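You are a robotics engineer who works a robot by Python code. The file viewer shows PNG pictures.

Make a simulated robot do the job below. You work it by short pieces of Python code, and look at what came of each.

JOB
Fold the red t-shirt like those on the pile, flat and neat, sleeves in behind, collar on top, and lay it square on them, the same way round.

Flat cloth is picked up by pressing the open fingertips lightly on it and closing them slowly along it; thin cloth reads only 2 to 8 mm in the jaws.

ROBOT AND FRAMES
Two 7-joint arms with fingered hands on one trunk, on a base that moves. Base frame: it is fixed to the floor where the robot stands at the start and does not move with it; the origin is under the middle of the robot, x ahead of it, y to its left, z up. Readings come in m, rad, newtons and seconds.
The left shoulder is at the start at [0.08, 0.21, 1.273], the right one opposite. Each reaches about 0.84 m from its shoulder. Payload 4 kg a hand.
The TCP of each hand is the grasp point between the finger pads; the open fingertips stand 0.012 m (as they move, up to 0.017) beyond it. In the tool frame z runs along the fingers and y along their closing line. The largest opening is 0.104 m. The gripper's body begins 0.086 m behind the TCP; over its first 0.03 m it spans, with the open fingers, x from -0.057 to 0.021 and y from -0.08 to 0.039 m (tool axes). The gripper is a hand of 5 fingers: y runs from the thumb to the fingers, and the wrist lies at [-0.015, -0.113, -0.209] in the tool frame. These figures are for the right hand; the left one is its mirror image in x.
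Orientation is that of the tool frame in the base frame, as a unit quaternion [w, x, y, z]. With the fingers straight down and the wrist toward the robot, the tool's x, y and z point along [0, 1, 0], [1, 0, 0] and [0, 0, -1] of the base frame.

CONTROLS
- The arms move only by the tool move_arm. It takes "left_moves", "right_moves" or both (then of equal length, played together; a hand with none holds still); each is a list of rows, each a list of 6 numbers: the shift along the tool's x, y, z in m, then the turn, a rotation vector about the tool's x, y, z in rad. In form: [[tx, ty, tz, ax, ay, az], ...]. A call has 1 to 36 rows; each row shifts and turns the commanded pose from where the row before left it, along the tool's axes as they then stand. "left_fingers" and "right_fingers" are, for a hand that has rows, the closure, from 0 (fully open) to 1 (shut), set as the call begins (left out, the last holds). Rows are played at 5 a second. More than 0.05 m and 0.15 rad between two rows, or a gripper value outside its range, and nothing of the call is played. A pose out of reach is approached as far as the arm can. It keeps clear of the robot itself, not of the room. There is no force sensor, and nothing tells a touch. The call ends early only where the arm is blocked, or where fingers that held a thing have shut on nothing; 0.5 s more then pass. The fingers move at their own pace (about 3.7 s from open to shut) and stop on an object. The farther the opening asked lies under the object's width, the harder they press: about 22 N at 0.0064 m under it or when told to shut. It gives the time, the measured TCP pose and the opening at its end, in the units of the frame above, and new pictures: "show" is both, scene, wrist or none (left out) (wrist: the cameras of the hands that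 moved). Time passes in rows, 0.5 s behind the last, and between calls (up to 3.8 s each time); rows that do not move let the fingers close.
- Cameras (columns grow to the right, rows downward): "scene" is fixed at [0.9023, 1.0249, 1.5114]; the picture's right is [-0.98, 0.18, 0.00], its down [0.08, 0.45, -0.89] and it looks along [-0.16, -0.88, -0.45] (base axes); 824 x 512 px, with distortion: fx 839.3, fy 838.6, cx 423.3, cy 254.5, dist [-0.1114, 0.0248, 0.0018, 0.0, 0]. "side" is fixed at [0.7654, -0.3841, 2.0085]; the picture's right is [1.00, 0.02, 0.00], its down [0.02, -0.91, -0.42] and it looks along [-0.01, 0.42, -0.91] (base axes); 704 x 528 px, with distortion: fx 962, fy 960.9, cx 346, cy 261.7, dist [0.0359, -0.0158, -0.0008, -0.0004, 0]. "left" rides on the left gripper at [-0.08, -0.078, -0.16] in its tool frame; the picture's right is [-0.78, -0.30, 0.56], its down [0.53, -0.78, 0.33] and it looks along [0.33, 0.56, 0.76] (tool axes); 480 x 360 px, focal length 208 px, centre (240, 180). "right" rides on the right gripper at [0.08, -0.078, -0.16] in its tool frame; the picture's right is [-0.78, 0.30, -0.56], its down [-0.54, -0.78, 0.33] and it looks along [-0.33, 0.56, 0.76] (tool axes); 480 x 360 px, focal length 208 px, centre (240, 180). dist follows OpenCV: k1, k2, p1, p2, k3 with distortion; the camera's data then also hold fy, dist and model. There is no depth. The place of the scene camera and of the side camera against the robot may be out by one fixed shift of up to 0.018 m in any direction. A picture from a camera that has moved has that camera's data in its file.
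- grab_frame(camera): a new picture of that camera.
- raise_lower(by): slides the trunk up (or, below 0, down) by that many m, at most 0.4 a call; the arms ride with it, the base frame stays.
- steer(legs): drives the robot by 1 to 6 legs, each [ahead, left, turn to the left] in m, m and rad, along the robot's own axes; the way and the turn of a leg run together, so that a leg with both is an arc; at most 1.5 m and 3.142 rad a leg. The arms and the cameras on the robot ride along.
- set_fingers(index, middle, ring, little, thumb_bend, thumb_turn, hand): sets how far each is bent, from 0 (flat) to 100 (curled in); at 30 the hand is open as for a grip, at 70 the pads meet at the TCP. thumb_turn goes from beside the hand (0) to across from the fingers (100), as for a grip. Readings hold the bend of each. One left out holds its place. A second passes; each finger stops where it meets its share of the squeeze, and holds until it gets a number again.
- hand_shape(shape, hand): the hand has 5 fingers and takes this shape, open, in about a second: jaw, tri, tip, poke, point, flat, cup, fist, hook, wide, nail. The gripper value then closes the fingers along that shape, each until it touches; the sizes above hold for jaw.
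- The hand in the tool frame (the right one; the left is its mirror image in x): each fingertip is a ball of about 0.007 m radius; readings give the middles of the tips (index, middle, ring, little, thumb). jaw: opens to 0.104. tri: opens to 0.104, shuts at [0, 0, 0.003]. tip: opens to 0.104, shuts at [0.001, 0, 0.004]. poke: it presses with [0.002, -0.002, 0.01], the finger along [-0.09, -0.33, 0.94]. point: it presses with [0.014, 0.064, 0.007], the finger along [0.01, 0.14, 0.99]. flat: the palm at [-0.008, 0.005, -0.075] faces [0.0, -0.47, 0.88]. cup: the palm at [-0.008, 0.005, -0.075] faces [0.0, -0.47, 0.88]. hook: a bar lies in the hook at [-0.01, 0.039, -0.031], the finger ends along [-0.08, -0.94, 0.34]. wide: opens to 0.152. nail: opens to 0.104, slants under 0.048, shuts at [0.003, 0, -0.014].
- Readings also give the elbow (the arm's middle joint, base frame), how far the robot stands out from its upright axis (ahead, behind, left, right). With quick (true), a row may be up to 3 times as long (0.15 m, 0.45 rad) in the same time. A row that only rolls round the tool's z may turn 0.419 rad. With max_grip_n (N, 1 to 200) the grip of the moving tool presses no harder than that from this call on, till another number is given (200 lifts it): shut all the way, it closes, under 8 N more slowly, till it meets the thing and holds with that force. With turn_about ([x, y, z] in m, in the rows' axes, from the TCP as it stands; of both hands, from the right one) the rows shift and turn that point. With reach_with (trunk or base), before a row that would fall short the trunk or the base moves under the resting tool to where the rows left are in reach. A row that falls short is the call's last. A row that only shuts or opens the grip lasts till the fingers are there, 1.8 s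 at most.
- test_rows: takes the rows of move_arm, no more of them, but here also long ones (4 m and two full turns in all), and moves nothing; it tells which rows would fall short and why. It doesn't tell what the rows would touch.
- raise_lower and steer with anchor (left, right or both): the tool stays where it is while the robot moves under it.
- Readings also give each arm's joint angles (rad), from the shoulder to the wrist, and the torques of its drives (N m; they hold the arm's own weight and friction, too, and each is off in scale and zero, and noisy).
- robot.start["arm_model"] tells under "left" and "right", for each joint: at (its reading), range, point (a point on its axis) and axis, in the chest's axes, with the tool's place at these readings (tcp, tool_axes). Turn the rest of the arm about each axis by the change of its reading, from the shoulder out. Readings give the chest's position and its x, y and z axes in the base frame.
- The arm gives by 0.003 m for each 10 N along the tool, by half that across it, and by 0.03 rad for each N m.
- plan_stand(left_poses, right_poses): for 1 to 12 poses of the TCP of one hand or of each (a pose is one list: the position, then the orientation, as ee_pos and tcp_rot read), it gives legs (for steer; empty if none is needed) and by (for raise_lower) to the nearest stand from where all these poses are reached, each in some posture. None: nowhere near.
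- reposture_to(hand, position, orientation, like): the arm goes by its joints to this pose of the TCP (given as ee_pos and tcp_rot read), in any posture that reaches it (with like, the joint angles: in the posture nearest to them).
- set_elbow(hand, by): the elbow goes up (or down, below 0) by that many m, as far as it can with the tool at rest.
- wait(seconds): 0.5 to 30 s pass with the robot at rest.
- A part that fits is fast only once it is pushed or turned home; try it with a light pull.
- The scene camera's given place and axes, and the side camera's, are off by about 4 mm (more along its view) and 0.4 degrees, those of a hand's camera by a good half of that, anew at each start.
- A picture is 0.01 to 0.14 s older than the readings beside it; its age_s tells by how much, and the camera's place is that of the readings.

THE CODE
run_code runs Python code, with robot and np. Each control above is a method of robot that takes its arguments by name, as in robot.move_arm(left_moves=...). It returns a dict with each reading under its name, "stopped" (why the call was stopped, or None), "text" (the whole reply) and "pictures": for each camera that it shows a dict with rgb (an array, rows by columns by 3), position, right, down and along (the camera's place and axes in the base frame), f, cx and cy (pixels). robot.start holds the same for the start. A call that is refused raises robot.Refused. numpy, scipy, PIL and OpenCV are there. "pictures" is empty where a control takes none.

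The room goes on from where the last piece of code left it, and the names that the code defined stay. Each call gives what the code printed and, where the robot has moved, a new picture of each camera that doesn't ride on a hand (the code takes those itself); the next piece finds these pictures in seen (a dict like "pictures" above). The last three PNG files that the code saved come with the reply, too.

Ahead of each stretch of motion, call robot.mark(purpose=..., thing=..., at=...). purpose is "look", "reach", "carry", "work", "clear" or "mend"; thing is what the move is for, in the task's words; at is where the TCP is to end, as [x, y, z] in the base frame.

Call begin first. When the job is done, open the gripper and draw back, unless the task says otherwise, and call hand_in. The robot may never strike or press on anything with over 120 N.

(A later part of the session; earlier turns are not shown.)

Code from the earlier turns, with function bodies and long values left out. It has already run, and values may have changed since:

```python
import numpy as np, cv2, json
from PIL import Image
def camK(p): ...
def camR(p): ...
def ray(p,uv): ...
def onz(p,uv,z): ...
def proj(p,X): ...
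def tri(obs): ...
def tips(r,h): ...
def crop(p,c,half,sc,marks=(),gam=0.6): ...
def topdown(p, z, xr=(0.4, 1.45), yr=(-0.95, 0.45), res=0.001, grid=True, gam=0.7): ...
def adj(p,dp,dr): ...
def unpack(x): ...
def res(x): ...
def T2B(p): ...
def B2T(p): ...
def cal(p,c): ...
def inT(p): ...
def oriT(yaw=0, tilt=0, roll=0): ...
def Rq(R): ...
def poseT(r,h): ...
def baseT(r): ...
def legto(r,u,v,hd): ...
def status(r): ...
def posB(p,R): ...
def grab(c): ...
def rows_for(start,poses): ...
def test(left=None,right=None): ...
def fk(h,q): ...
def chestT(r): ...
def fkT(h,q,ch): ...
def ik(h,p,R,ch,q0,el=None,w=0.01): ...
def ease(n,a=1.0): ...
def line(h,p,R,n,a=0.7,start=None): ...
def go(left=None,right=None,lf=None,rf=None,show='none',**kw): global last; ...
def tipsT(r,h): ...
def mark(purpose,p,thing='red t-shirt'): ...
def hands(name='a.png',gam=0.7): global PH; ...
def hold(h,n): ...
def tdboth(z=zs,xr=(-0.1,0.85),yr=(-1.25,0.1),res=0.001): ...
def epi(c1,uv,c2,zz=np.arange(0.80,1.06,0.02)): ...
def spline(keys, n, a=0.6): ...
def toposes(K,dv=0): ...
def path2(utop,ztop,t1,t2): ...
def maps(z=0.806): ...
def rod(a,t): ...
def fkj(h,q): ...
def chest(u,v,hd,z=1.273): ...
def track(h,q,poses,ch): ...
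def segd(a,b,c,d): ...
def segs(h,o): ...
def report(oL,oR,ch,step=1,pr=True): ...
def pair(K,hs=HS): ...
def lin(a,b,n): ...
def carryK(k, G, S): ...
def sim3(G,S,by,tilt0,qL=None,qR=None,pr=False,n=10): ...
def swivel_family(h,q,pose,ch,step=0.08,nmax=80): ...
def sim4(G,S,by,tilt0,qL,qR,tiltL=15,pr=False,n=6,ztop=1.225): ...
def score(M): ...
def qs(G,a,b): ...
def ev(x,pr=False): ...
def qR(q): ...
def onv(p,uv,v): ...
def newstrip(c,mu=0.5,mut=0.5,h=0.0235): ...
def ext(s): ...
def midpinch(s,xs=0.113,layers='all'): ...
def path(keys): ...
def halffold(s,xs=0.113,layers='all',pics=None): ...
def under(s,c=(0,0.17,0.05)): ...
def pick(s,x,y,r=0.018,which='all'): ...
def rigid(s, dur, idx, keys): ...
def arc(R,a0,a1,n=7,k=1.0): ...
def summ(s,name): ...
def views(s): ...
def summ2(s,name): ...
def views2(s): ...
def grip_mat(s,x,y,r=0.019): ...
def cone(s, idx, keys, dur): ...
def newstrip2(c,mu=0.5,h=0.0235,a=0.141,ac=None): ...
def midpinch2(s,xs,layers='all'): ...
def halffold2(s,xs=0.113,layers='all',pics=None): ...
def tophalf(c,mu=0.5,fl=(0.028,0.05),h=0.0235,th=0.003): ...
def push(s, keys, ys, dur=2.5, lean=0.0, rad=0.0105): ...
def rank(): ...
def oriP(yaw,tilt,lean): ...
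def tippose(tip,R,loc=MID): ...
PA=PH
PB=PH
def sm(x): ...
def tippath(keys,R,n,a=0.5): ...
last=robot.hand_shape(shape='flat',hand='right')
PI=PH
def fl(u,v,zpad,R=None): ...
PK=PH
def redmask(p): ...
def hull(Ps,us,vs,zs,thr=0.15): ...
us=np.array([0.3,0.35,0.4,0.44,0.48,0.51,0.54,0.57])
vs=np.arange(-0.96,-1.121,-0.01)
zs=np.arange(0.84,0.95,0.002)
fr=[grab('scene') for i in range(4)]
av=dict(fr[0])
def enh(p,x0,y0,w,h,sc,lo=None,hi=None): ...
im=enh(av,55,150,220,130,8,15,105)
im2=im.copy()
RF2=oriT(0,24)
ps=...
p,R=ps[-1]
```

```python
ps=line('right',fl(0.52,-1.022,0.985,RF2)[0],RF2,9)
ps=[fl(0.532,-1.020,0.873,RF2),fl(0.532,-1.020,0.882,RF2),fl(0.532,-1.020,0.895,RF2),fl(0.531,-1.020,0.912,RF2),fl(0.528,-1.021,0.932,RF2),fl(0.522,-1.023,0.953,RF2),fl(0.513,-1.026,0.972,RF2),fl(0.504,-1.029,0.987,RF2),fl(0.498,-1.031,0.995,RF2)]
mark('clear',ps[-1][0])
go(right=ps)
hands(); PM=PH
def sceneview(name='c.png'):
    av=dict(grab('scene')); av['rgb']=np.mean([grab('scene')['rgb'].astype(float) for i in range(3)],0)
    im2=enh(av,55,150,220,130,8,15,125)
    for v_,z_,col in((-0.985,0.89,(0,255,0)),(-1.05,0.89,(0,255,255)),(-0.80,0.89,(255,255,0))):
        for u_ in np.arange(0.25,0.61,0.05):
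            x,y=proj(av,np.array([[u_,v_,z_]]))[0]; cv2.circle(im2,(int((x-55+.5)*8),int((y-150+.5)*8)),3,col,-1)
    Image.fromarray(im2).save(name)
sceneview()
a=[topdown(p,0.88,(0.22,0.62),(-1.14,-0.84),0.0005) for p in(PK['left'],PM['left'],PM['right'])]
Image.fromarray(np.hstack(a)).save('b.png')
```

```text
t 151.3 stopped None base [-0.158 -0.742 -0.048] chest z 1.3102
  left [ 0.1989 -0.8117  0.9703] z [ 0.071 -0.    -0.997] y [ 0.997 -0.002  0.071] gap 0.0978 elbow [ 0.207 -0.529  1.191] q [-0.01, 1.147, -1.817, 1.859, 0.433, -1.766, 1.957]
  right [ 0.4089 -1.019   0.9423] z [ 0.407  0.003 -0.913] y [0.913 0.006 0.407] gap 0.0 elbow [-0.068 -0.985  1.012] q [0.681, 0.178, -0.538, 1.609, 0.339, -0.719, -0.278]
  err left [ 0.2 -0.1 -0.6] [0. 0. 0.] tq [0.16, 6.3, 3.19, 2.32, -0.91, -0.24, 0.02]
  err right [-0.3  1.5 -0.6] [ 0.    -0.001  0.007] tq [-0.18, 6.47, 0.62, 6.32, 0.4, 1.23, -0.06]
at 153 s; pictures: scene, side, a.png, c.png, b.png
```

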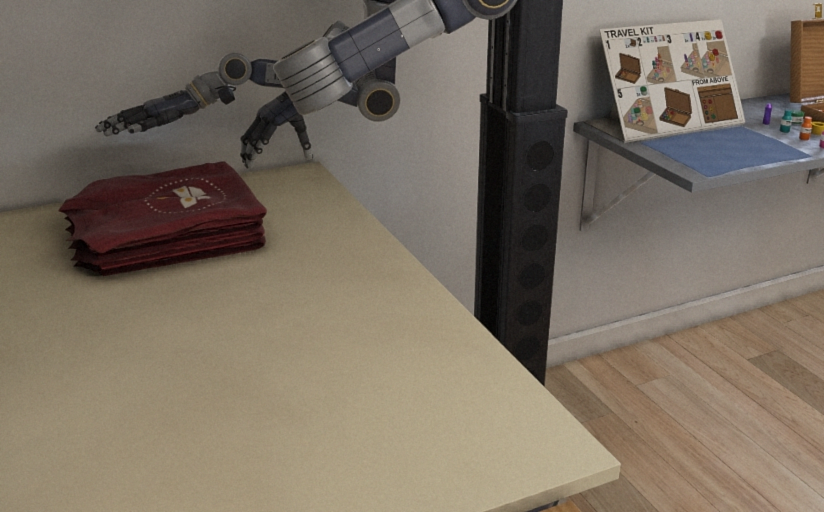

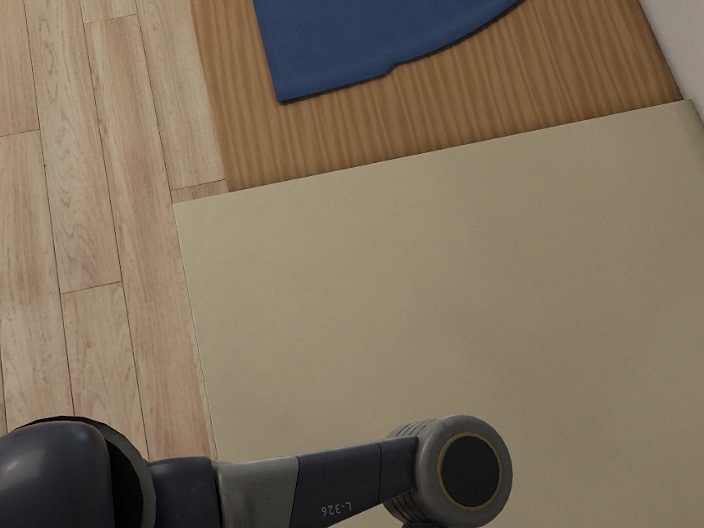

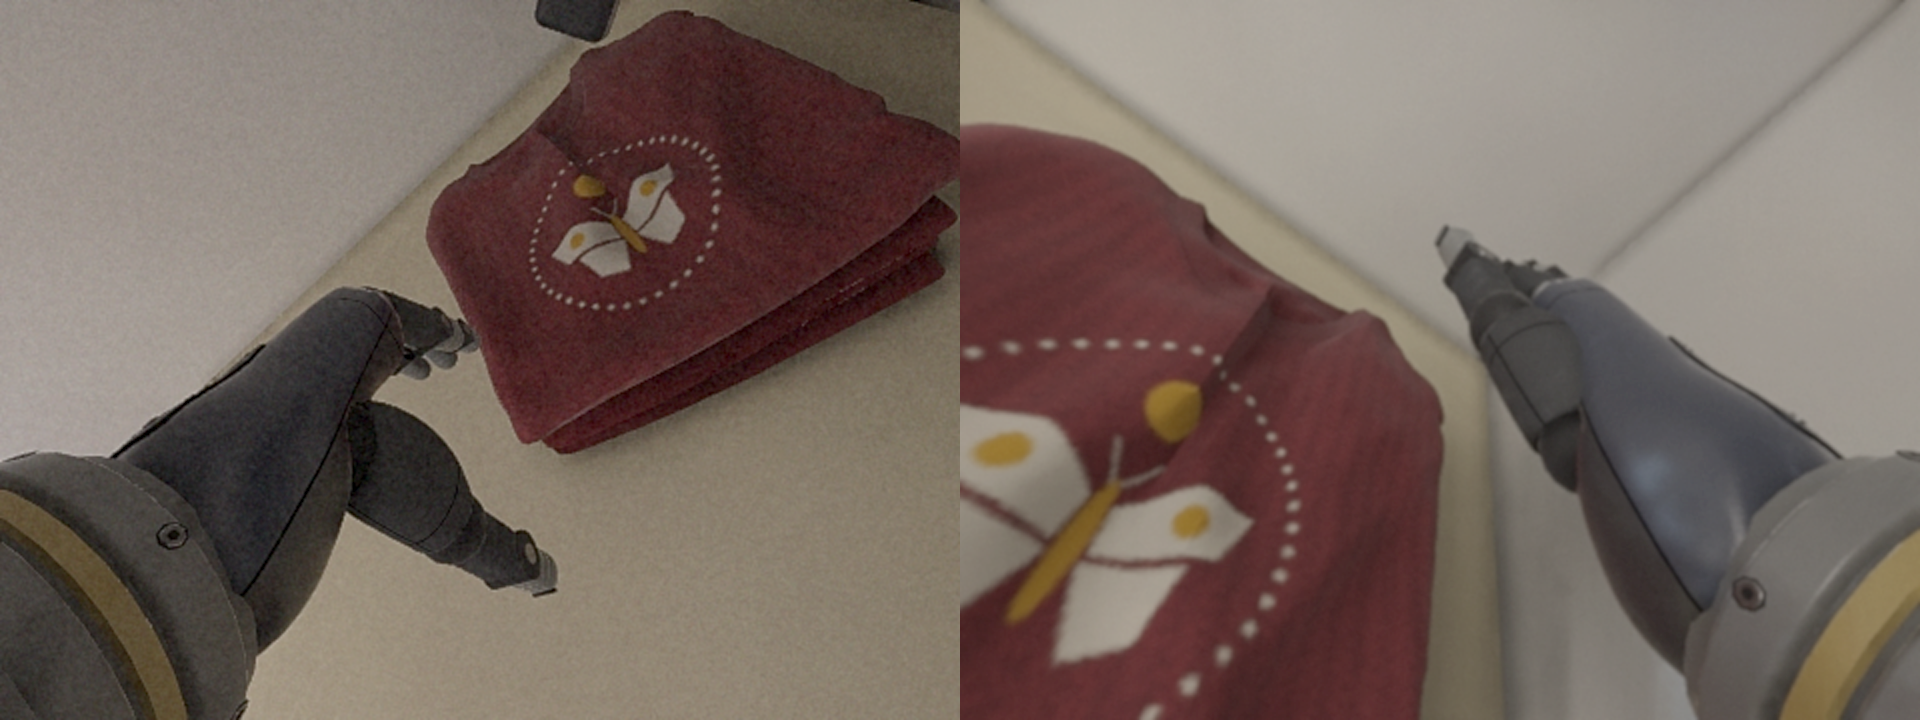

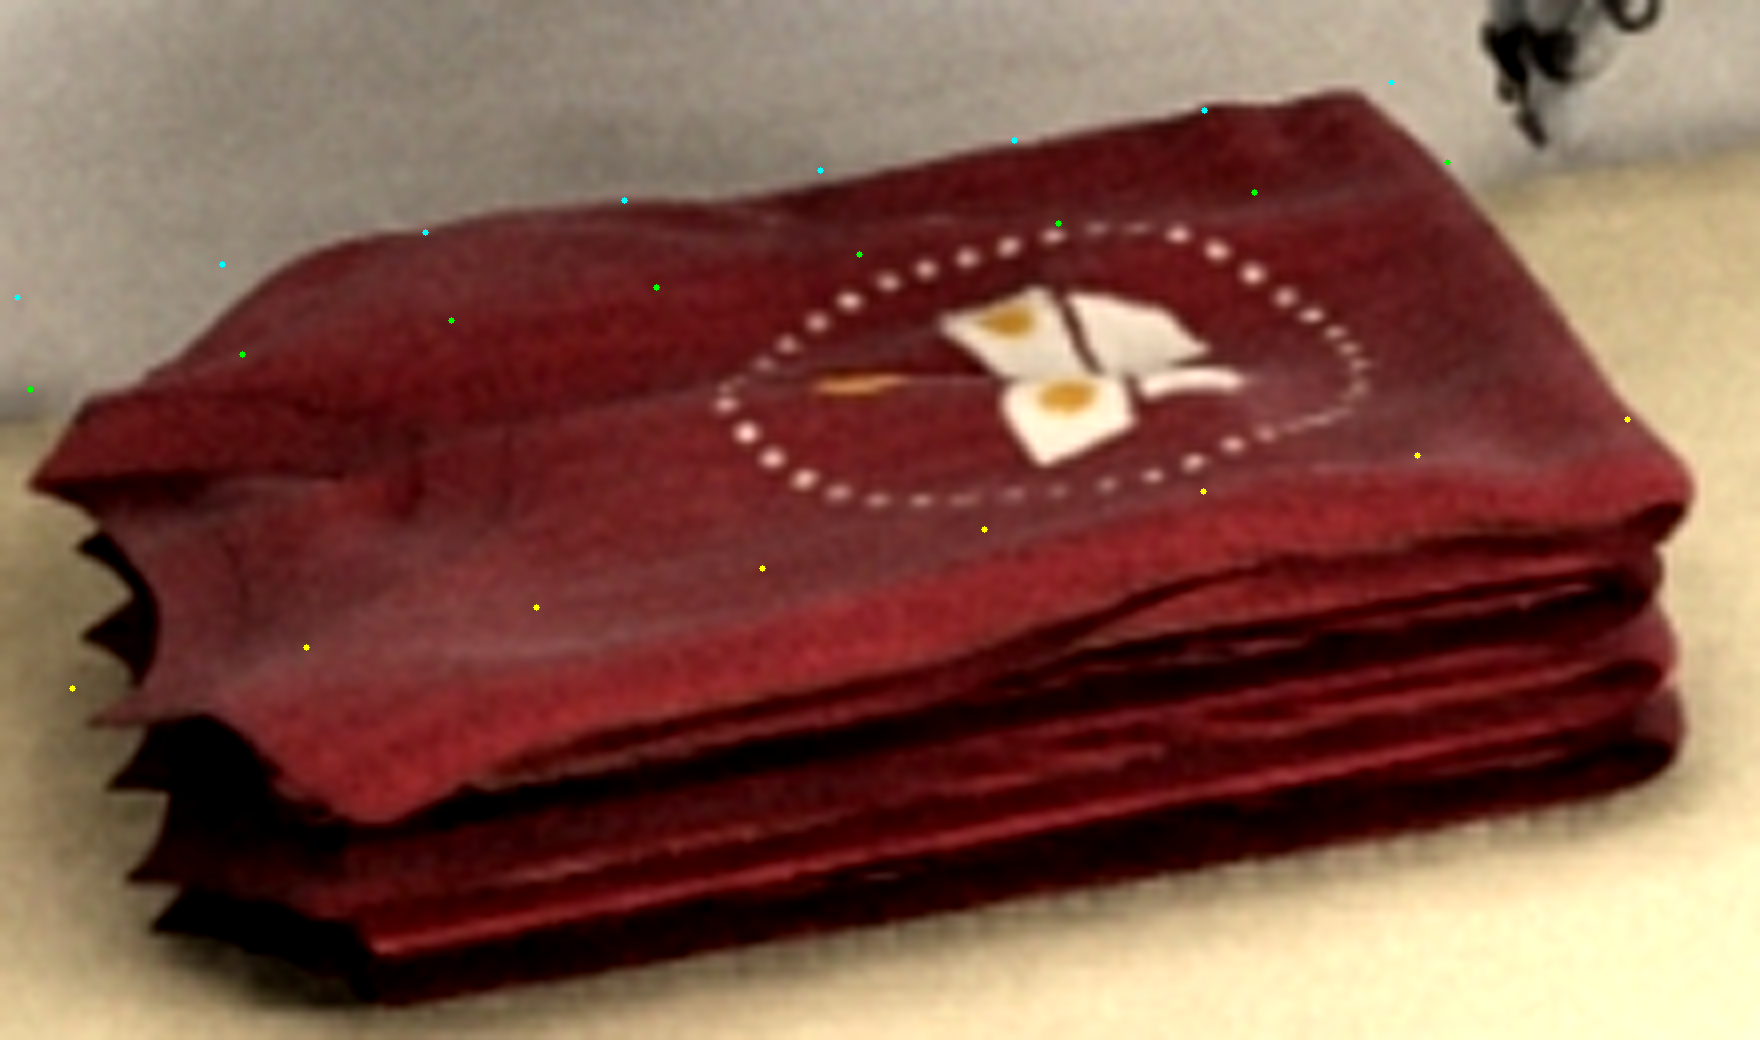

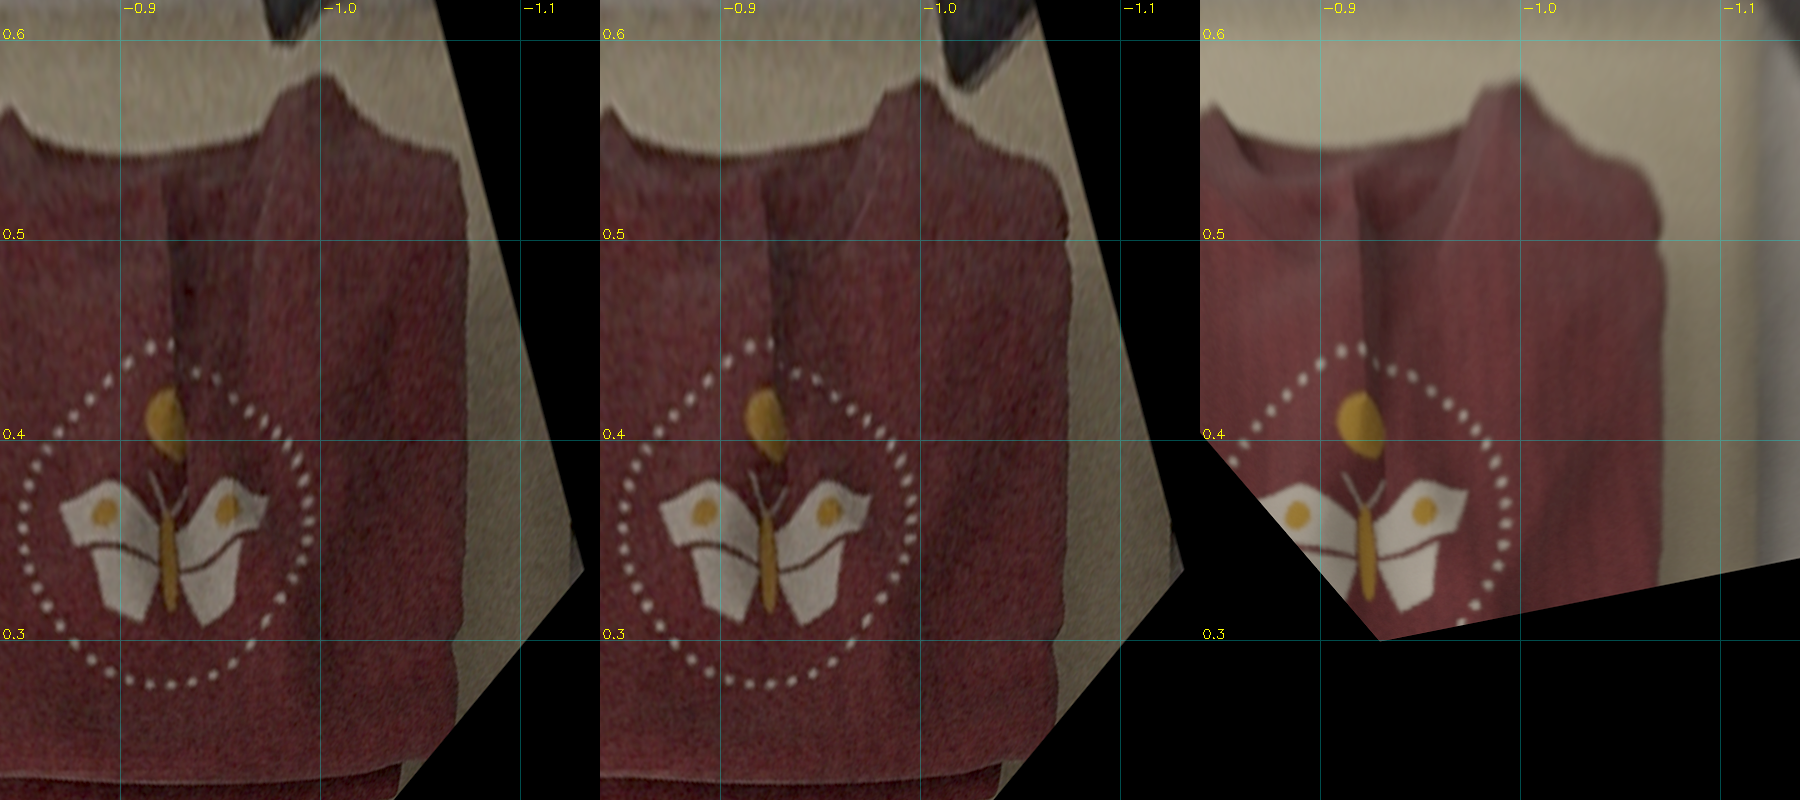

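```python
RE=oriT(0,10)
pl=line('left',(0.17,-0.80,1.08),RE,12); pr=line('right',(0.19,-1.042,1.08),RE,12)
ch=chestT(last)
oR=track('right',last['right_joint angles'],pr,ch); oL=track('left',last['left_joint angles'],pl,ch)
rs=report(oL,oR,ch,step=6); print(rs.min(0).round(3),rs.max(0).round(3))
t=test(left=pl,right=pr)['text']; print(t)
if 'every row is in reach' in t and rs[:,:2].min()>0.05 and rs[:,3].min()>0.15:
    mark('clear',pr[-1][0])
    go(left=pl,right=pr)
    last=robot.hand_shape(shape='jaw',hand='right'); status(last)
    hands(); PN=PH
    a=[topdown(PH[c],0.875,(0.15,0.7),(-1.15,-0.7),0.0007) for c in('left','right')]
    Image.fromarray(np.hstack(a)).save('b.png')
    Image.fromarray(crop(PH['scene'],(165,200),130,5)).save('c.png')
```

```text
0 L [-0.01  1.15 -1.81  1.86  0.44 -1.77  1.95] [ 0.21 -0.53  1.19] R [ 0.69  0.17 -0.53  1.64  0.33 -0.75 -0.28] [-0.07 -0.98  1.01] [ 0.23  0.93  0.21  0.23 -1.04  1.01  0.  ]
6 L [-0.06  1.23 -1.69  2.    0.5  -1.98  1.96] [ 0.22 -0.54  1.21] R [ 0.83  0.02 -0.44  2.16  0.37 -1.33 -0.37] [-0.1  -0.95  1.01] [ 0.03  0.41  0.21  0.21 -1.05  1.01  0.  ]
11 L [-0.12  1.29 -1.6   2.07  0.57 -2.12  1.97] [ 0.22 -0.56  1.23] R [ 0.95  0.11 -0.33  2.42  0.51 -1.78 -0.35] [-0.09 -0.97  1.01] [-0.11  0.14  0.2   0.18 -1.06  1.01  0.  ]
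[-0.11   0.141  0.203  0.183 -1.057  1.01   0.   ] [ 0.234  0.928  0.217  0.226 -1.036  1.012  0.   ]
every row is in reach
left fingertips at the last pose, as now bent (base frame): [[0.928, -0.457, 1.087], [0.925, -0.44, 1.086], [0.921, -0.424, 1.09], [0.911, -0.411, 1.109], [0.815, -0.48, 1.068]]
right fingertips at the last pose, as now bent (base frame): [[1.032, -0.661, 1.116], [1.05, -0.68, 1.117], [1.048, -0.703, 1.12], [1.03, -0.731, 1.129], [0.986, -0.643, 1.136]]
at 155 s; pictures: scene, side
```

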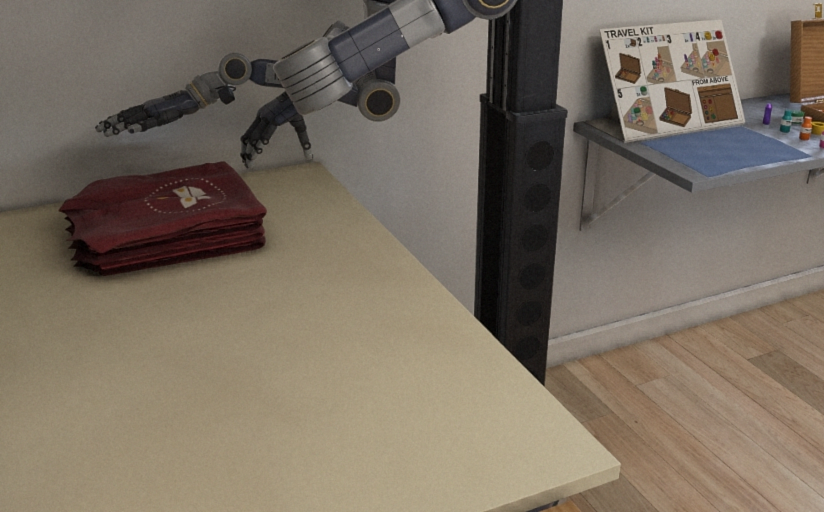

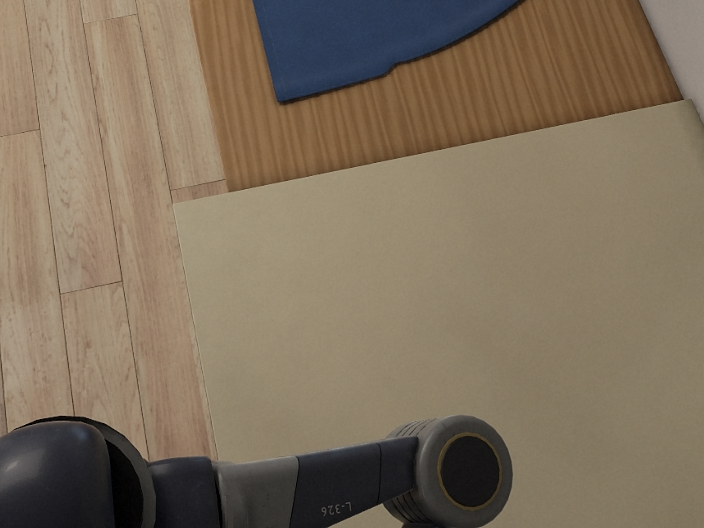

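```python
pr=line('right',(0.199,-1.042,0.971),oriT(0,6),10)
mark('clear',(0.199,-1.042,1.10))
go(right=pr)
last=robot.hand_shape(shape='jaw',hand='right')
last=robot.raise_lower(by=0.13); status(last)
cmd={h:poseT(last,h) for h in('left','right')}
hands(); PN=PH
a=[topdown(PH[c],0.875,(0.15,0.7),(-1.15,-0.7),0.0007) for c in('left','right')]
for im_ in a:
    cv2.rectangle(im_,(int((-0.7+0.787)/0.0007),int((0.7-0.597)/0.0007)),(int((-0.7+1.066)/0.0007),int((0.7-0.237)/0.0007)),(0,255,0),1)
Image.fromarray(np.hstack(a)).save('b.png')
Image.fromarray(crop(PH['scene'],(165,200),130,5)).save('c.png')
```

```text
t 157.2 stopped None base [-0.158 -0.742 -0.048] chest z 1.3102
  left [ 0.1989 -0.8115  0.9703] z [ 0.071 -0.    -0.997] y [ 0.997 -0.002  0.071] gap 0.0978 elbow [ 0.207 -0.529  1.191] q [-0.009, 1.147, -1.817, 1.859, 0.433, -1.766, 1.955]
  right [ 0.1984 -1.0409  0.9706] z [ 0.107 -0.001 -0.994] y [0.994 0.003 0.107] gap 0.0 elbow [-0.143 -0.891  1.021] q [0.862, -0.213, -0.271, 2.218, 0.387, -1.398, -0.613]
  err left [ 0.2  0.  -0.6] [0. 0. 0.] tq [-0.03, 6.5, 3.05, 2.49, -0.9, -0.23, 0.06]
  err right [-0.6  1.1 -0.4] [-0.001 -0.002  0.003] tq [-0.25, 1.83, -0.53, 5.08, 0.67, 0.89, -0.05]
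t 160.3 stopped None base [-0.158 -0.742 -0.048] chest z 1.4405
  left [ 0.1993 -0.8117  1.0994] z [ 0.071 -0.    -0.997] y [ 0.997 -0.002  0.071] gap 0.0978 elbow [ 0.207 -0.529  1.321] q [-0.009, 1.145, -1.819, 1.855, 0.431, -1.763, 1.957]
  right [ 0.1991 -1.0412  1.0999] z [ 0.107  0.002 -0.994] y [0.994 0.003 0.107] gap 0.0975 elbow [-0.141 -0.889  1.152] q [0.915, -0.216, -0.316, 2.215, 0.384, -1.4, -0.623]
at 161 s; pictures: scene, side, a.png, b.png, c.png
```

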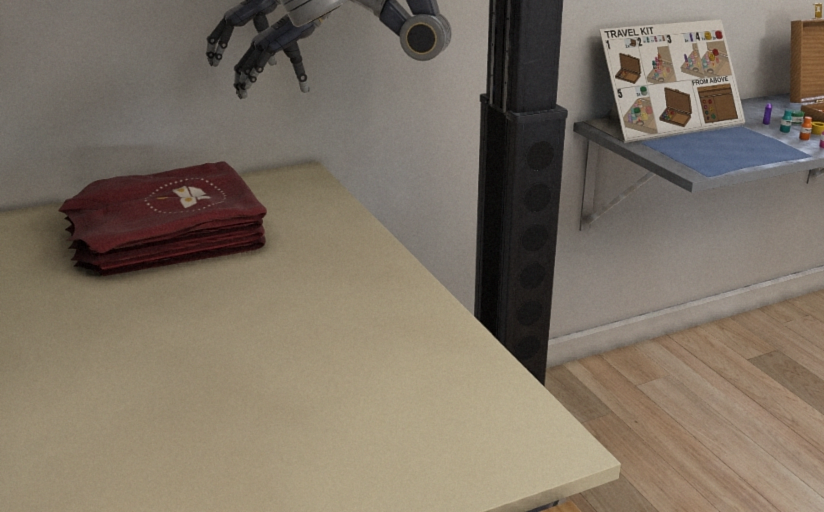

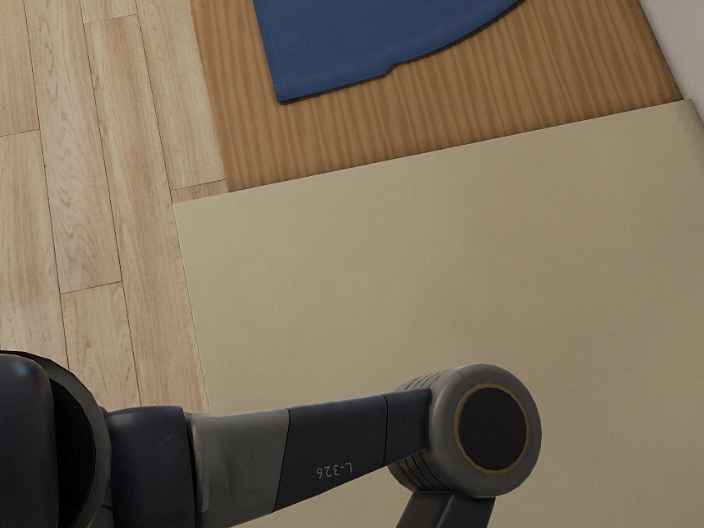

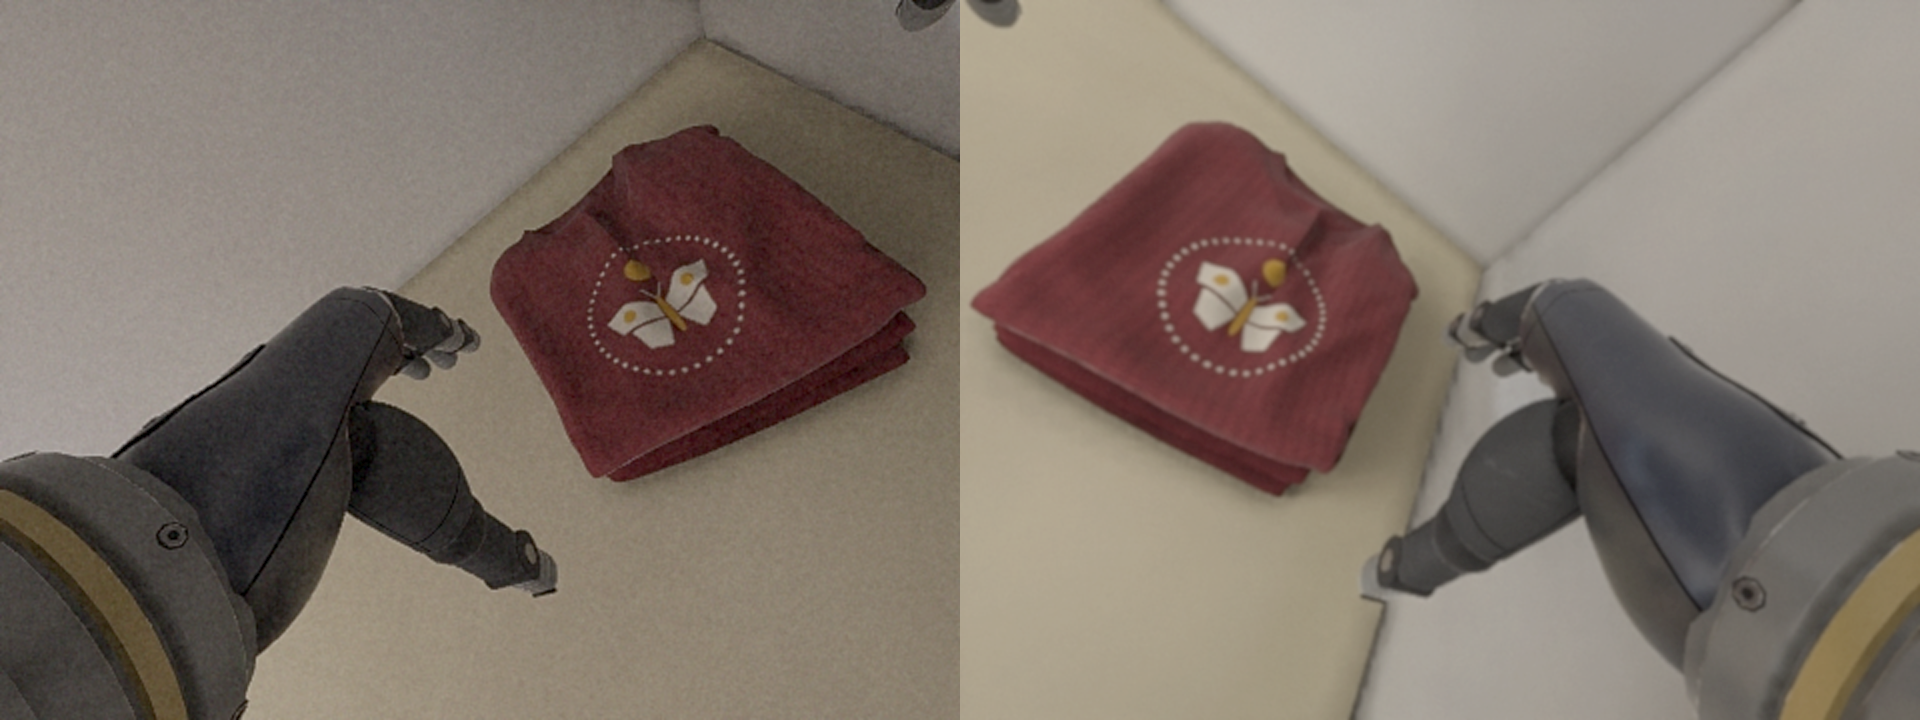

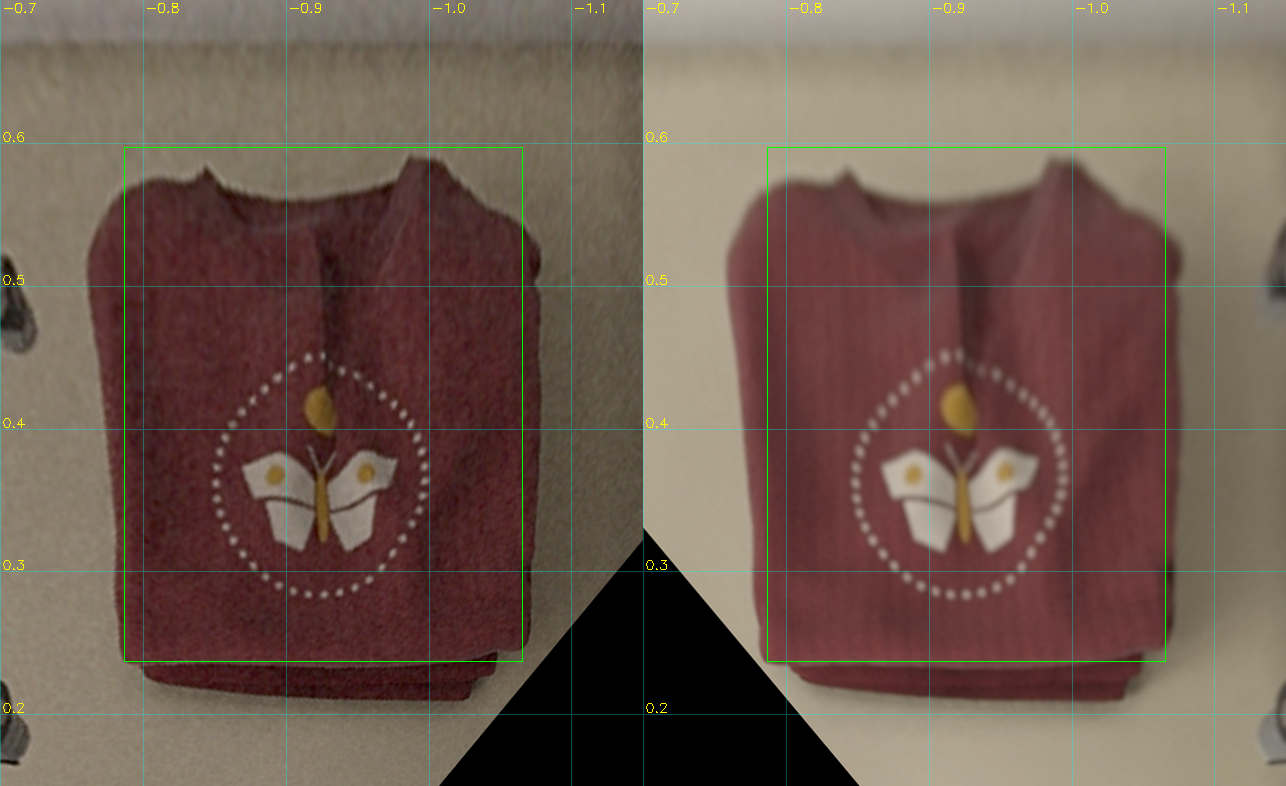

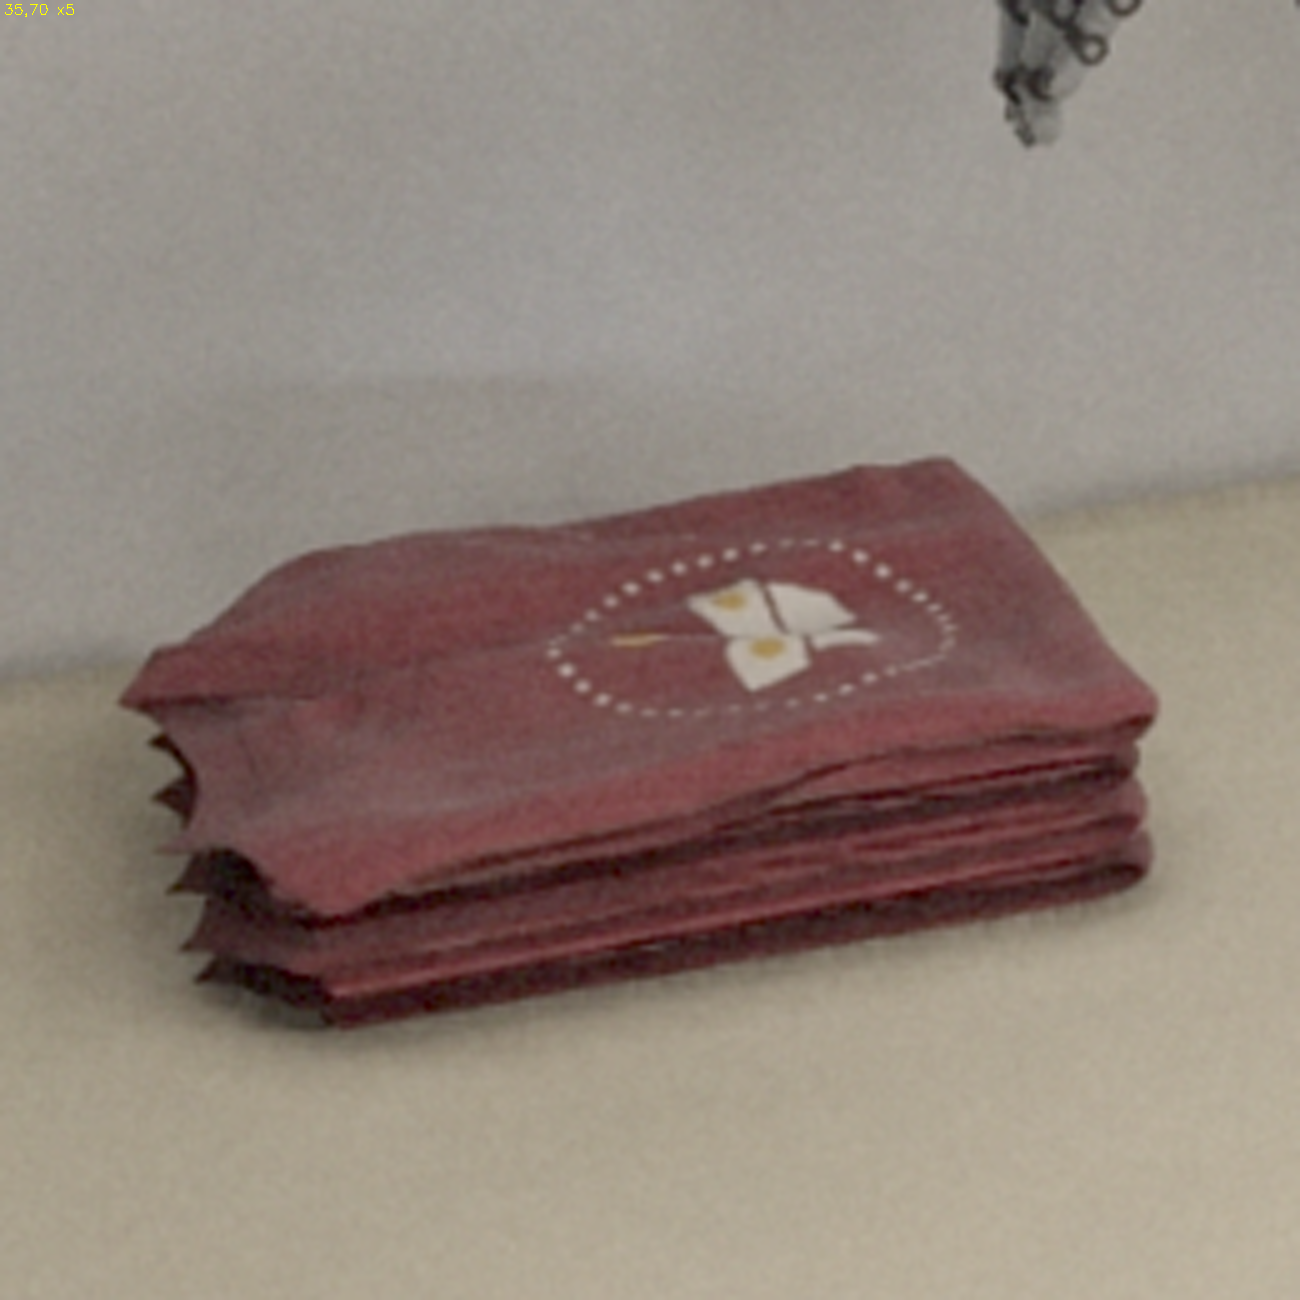

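Request:
hand_in()

```text
Handed in.
```

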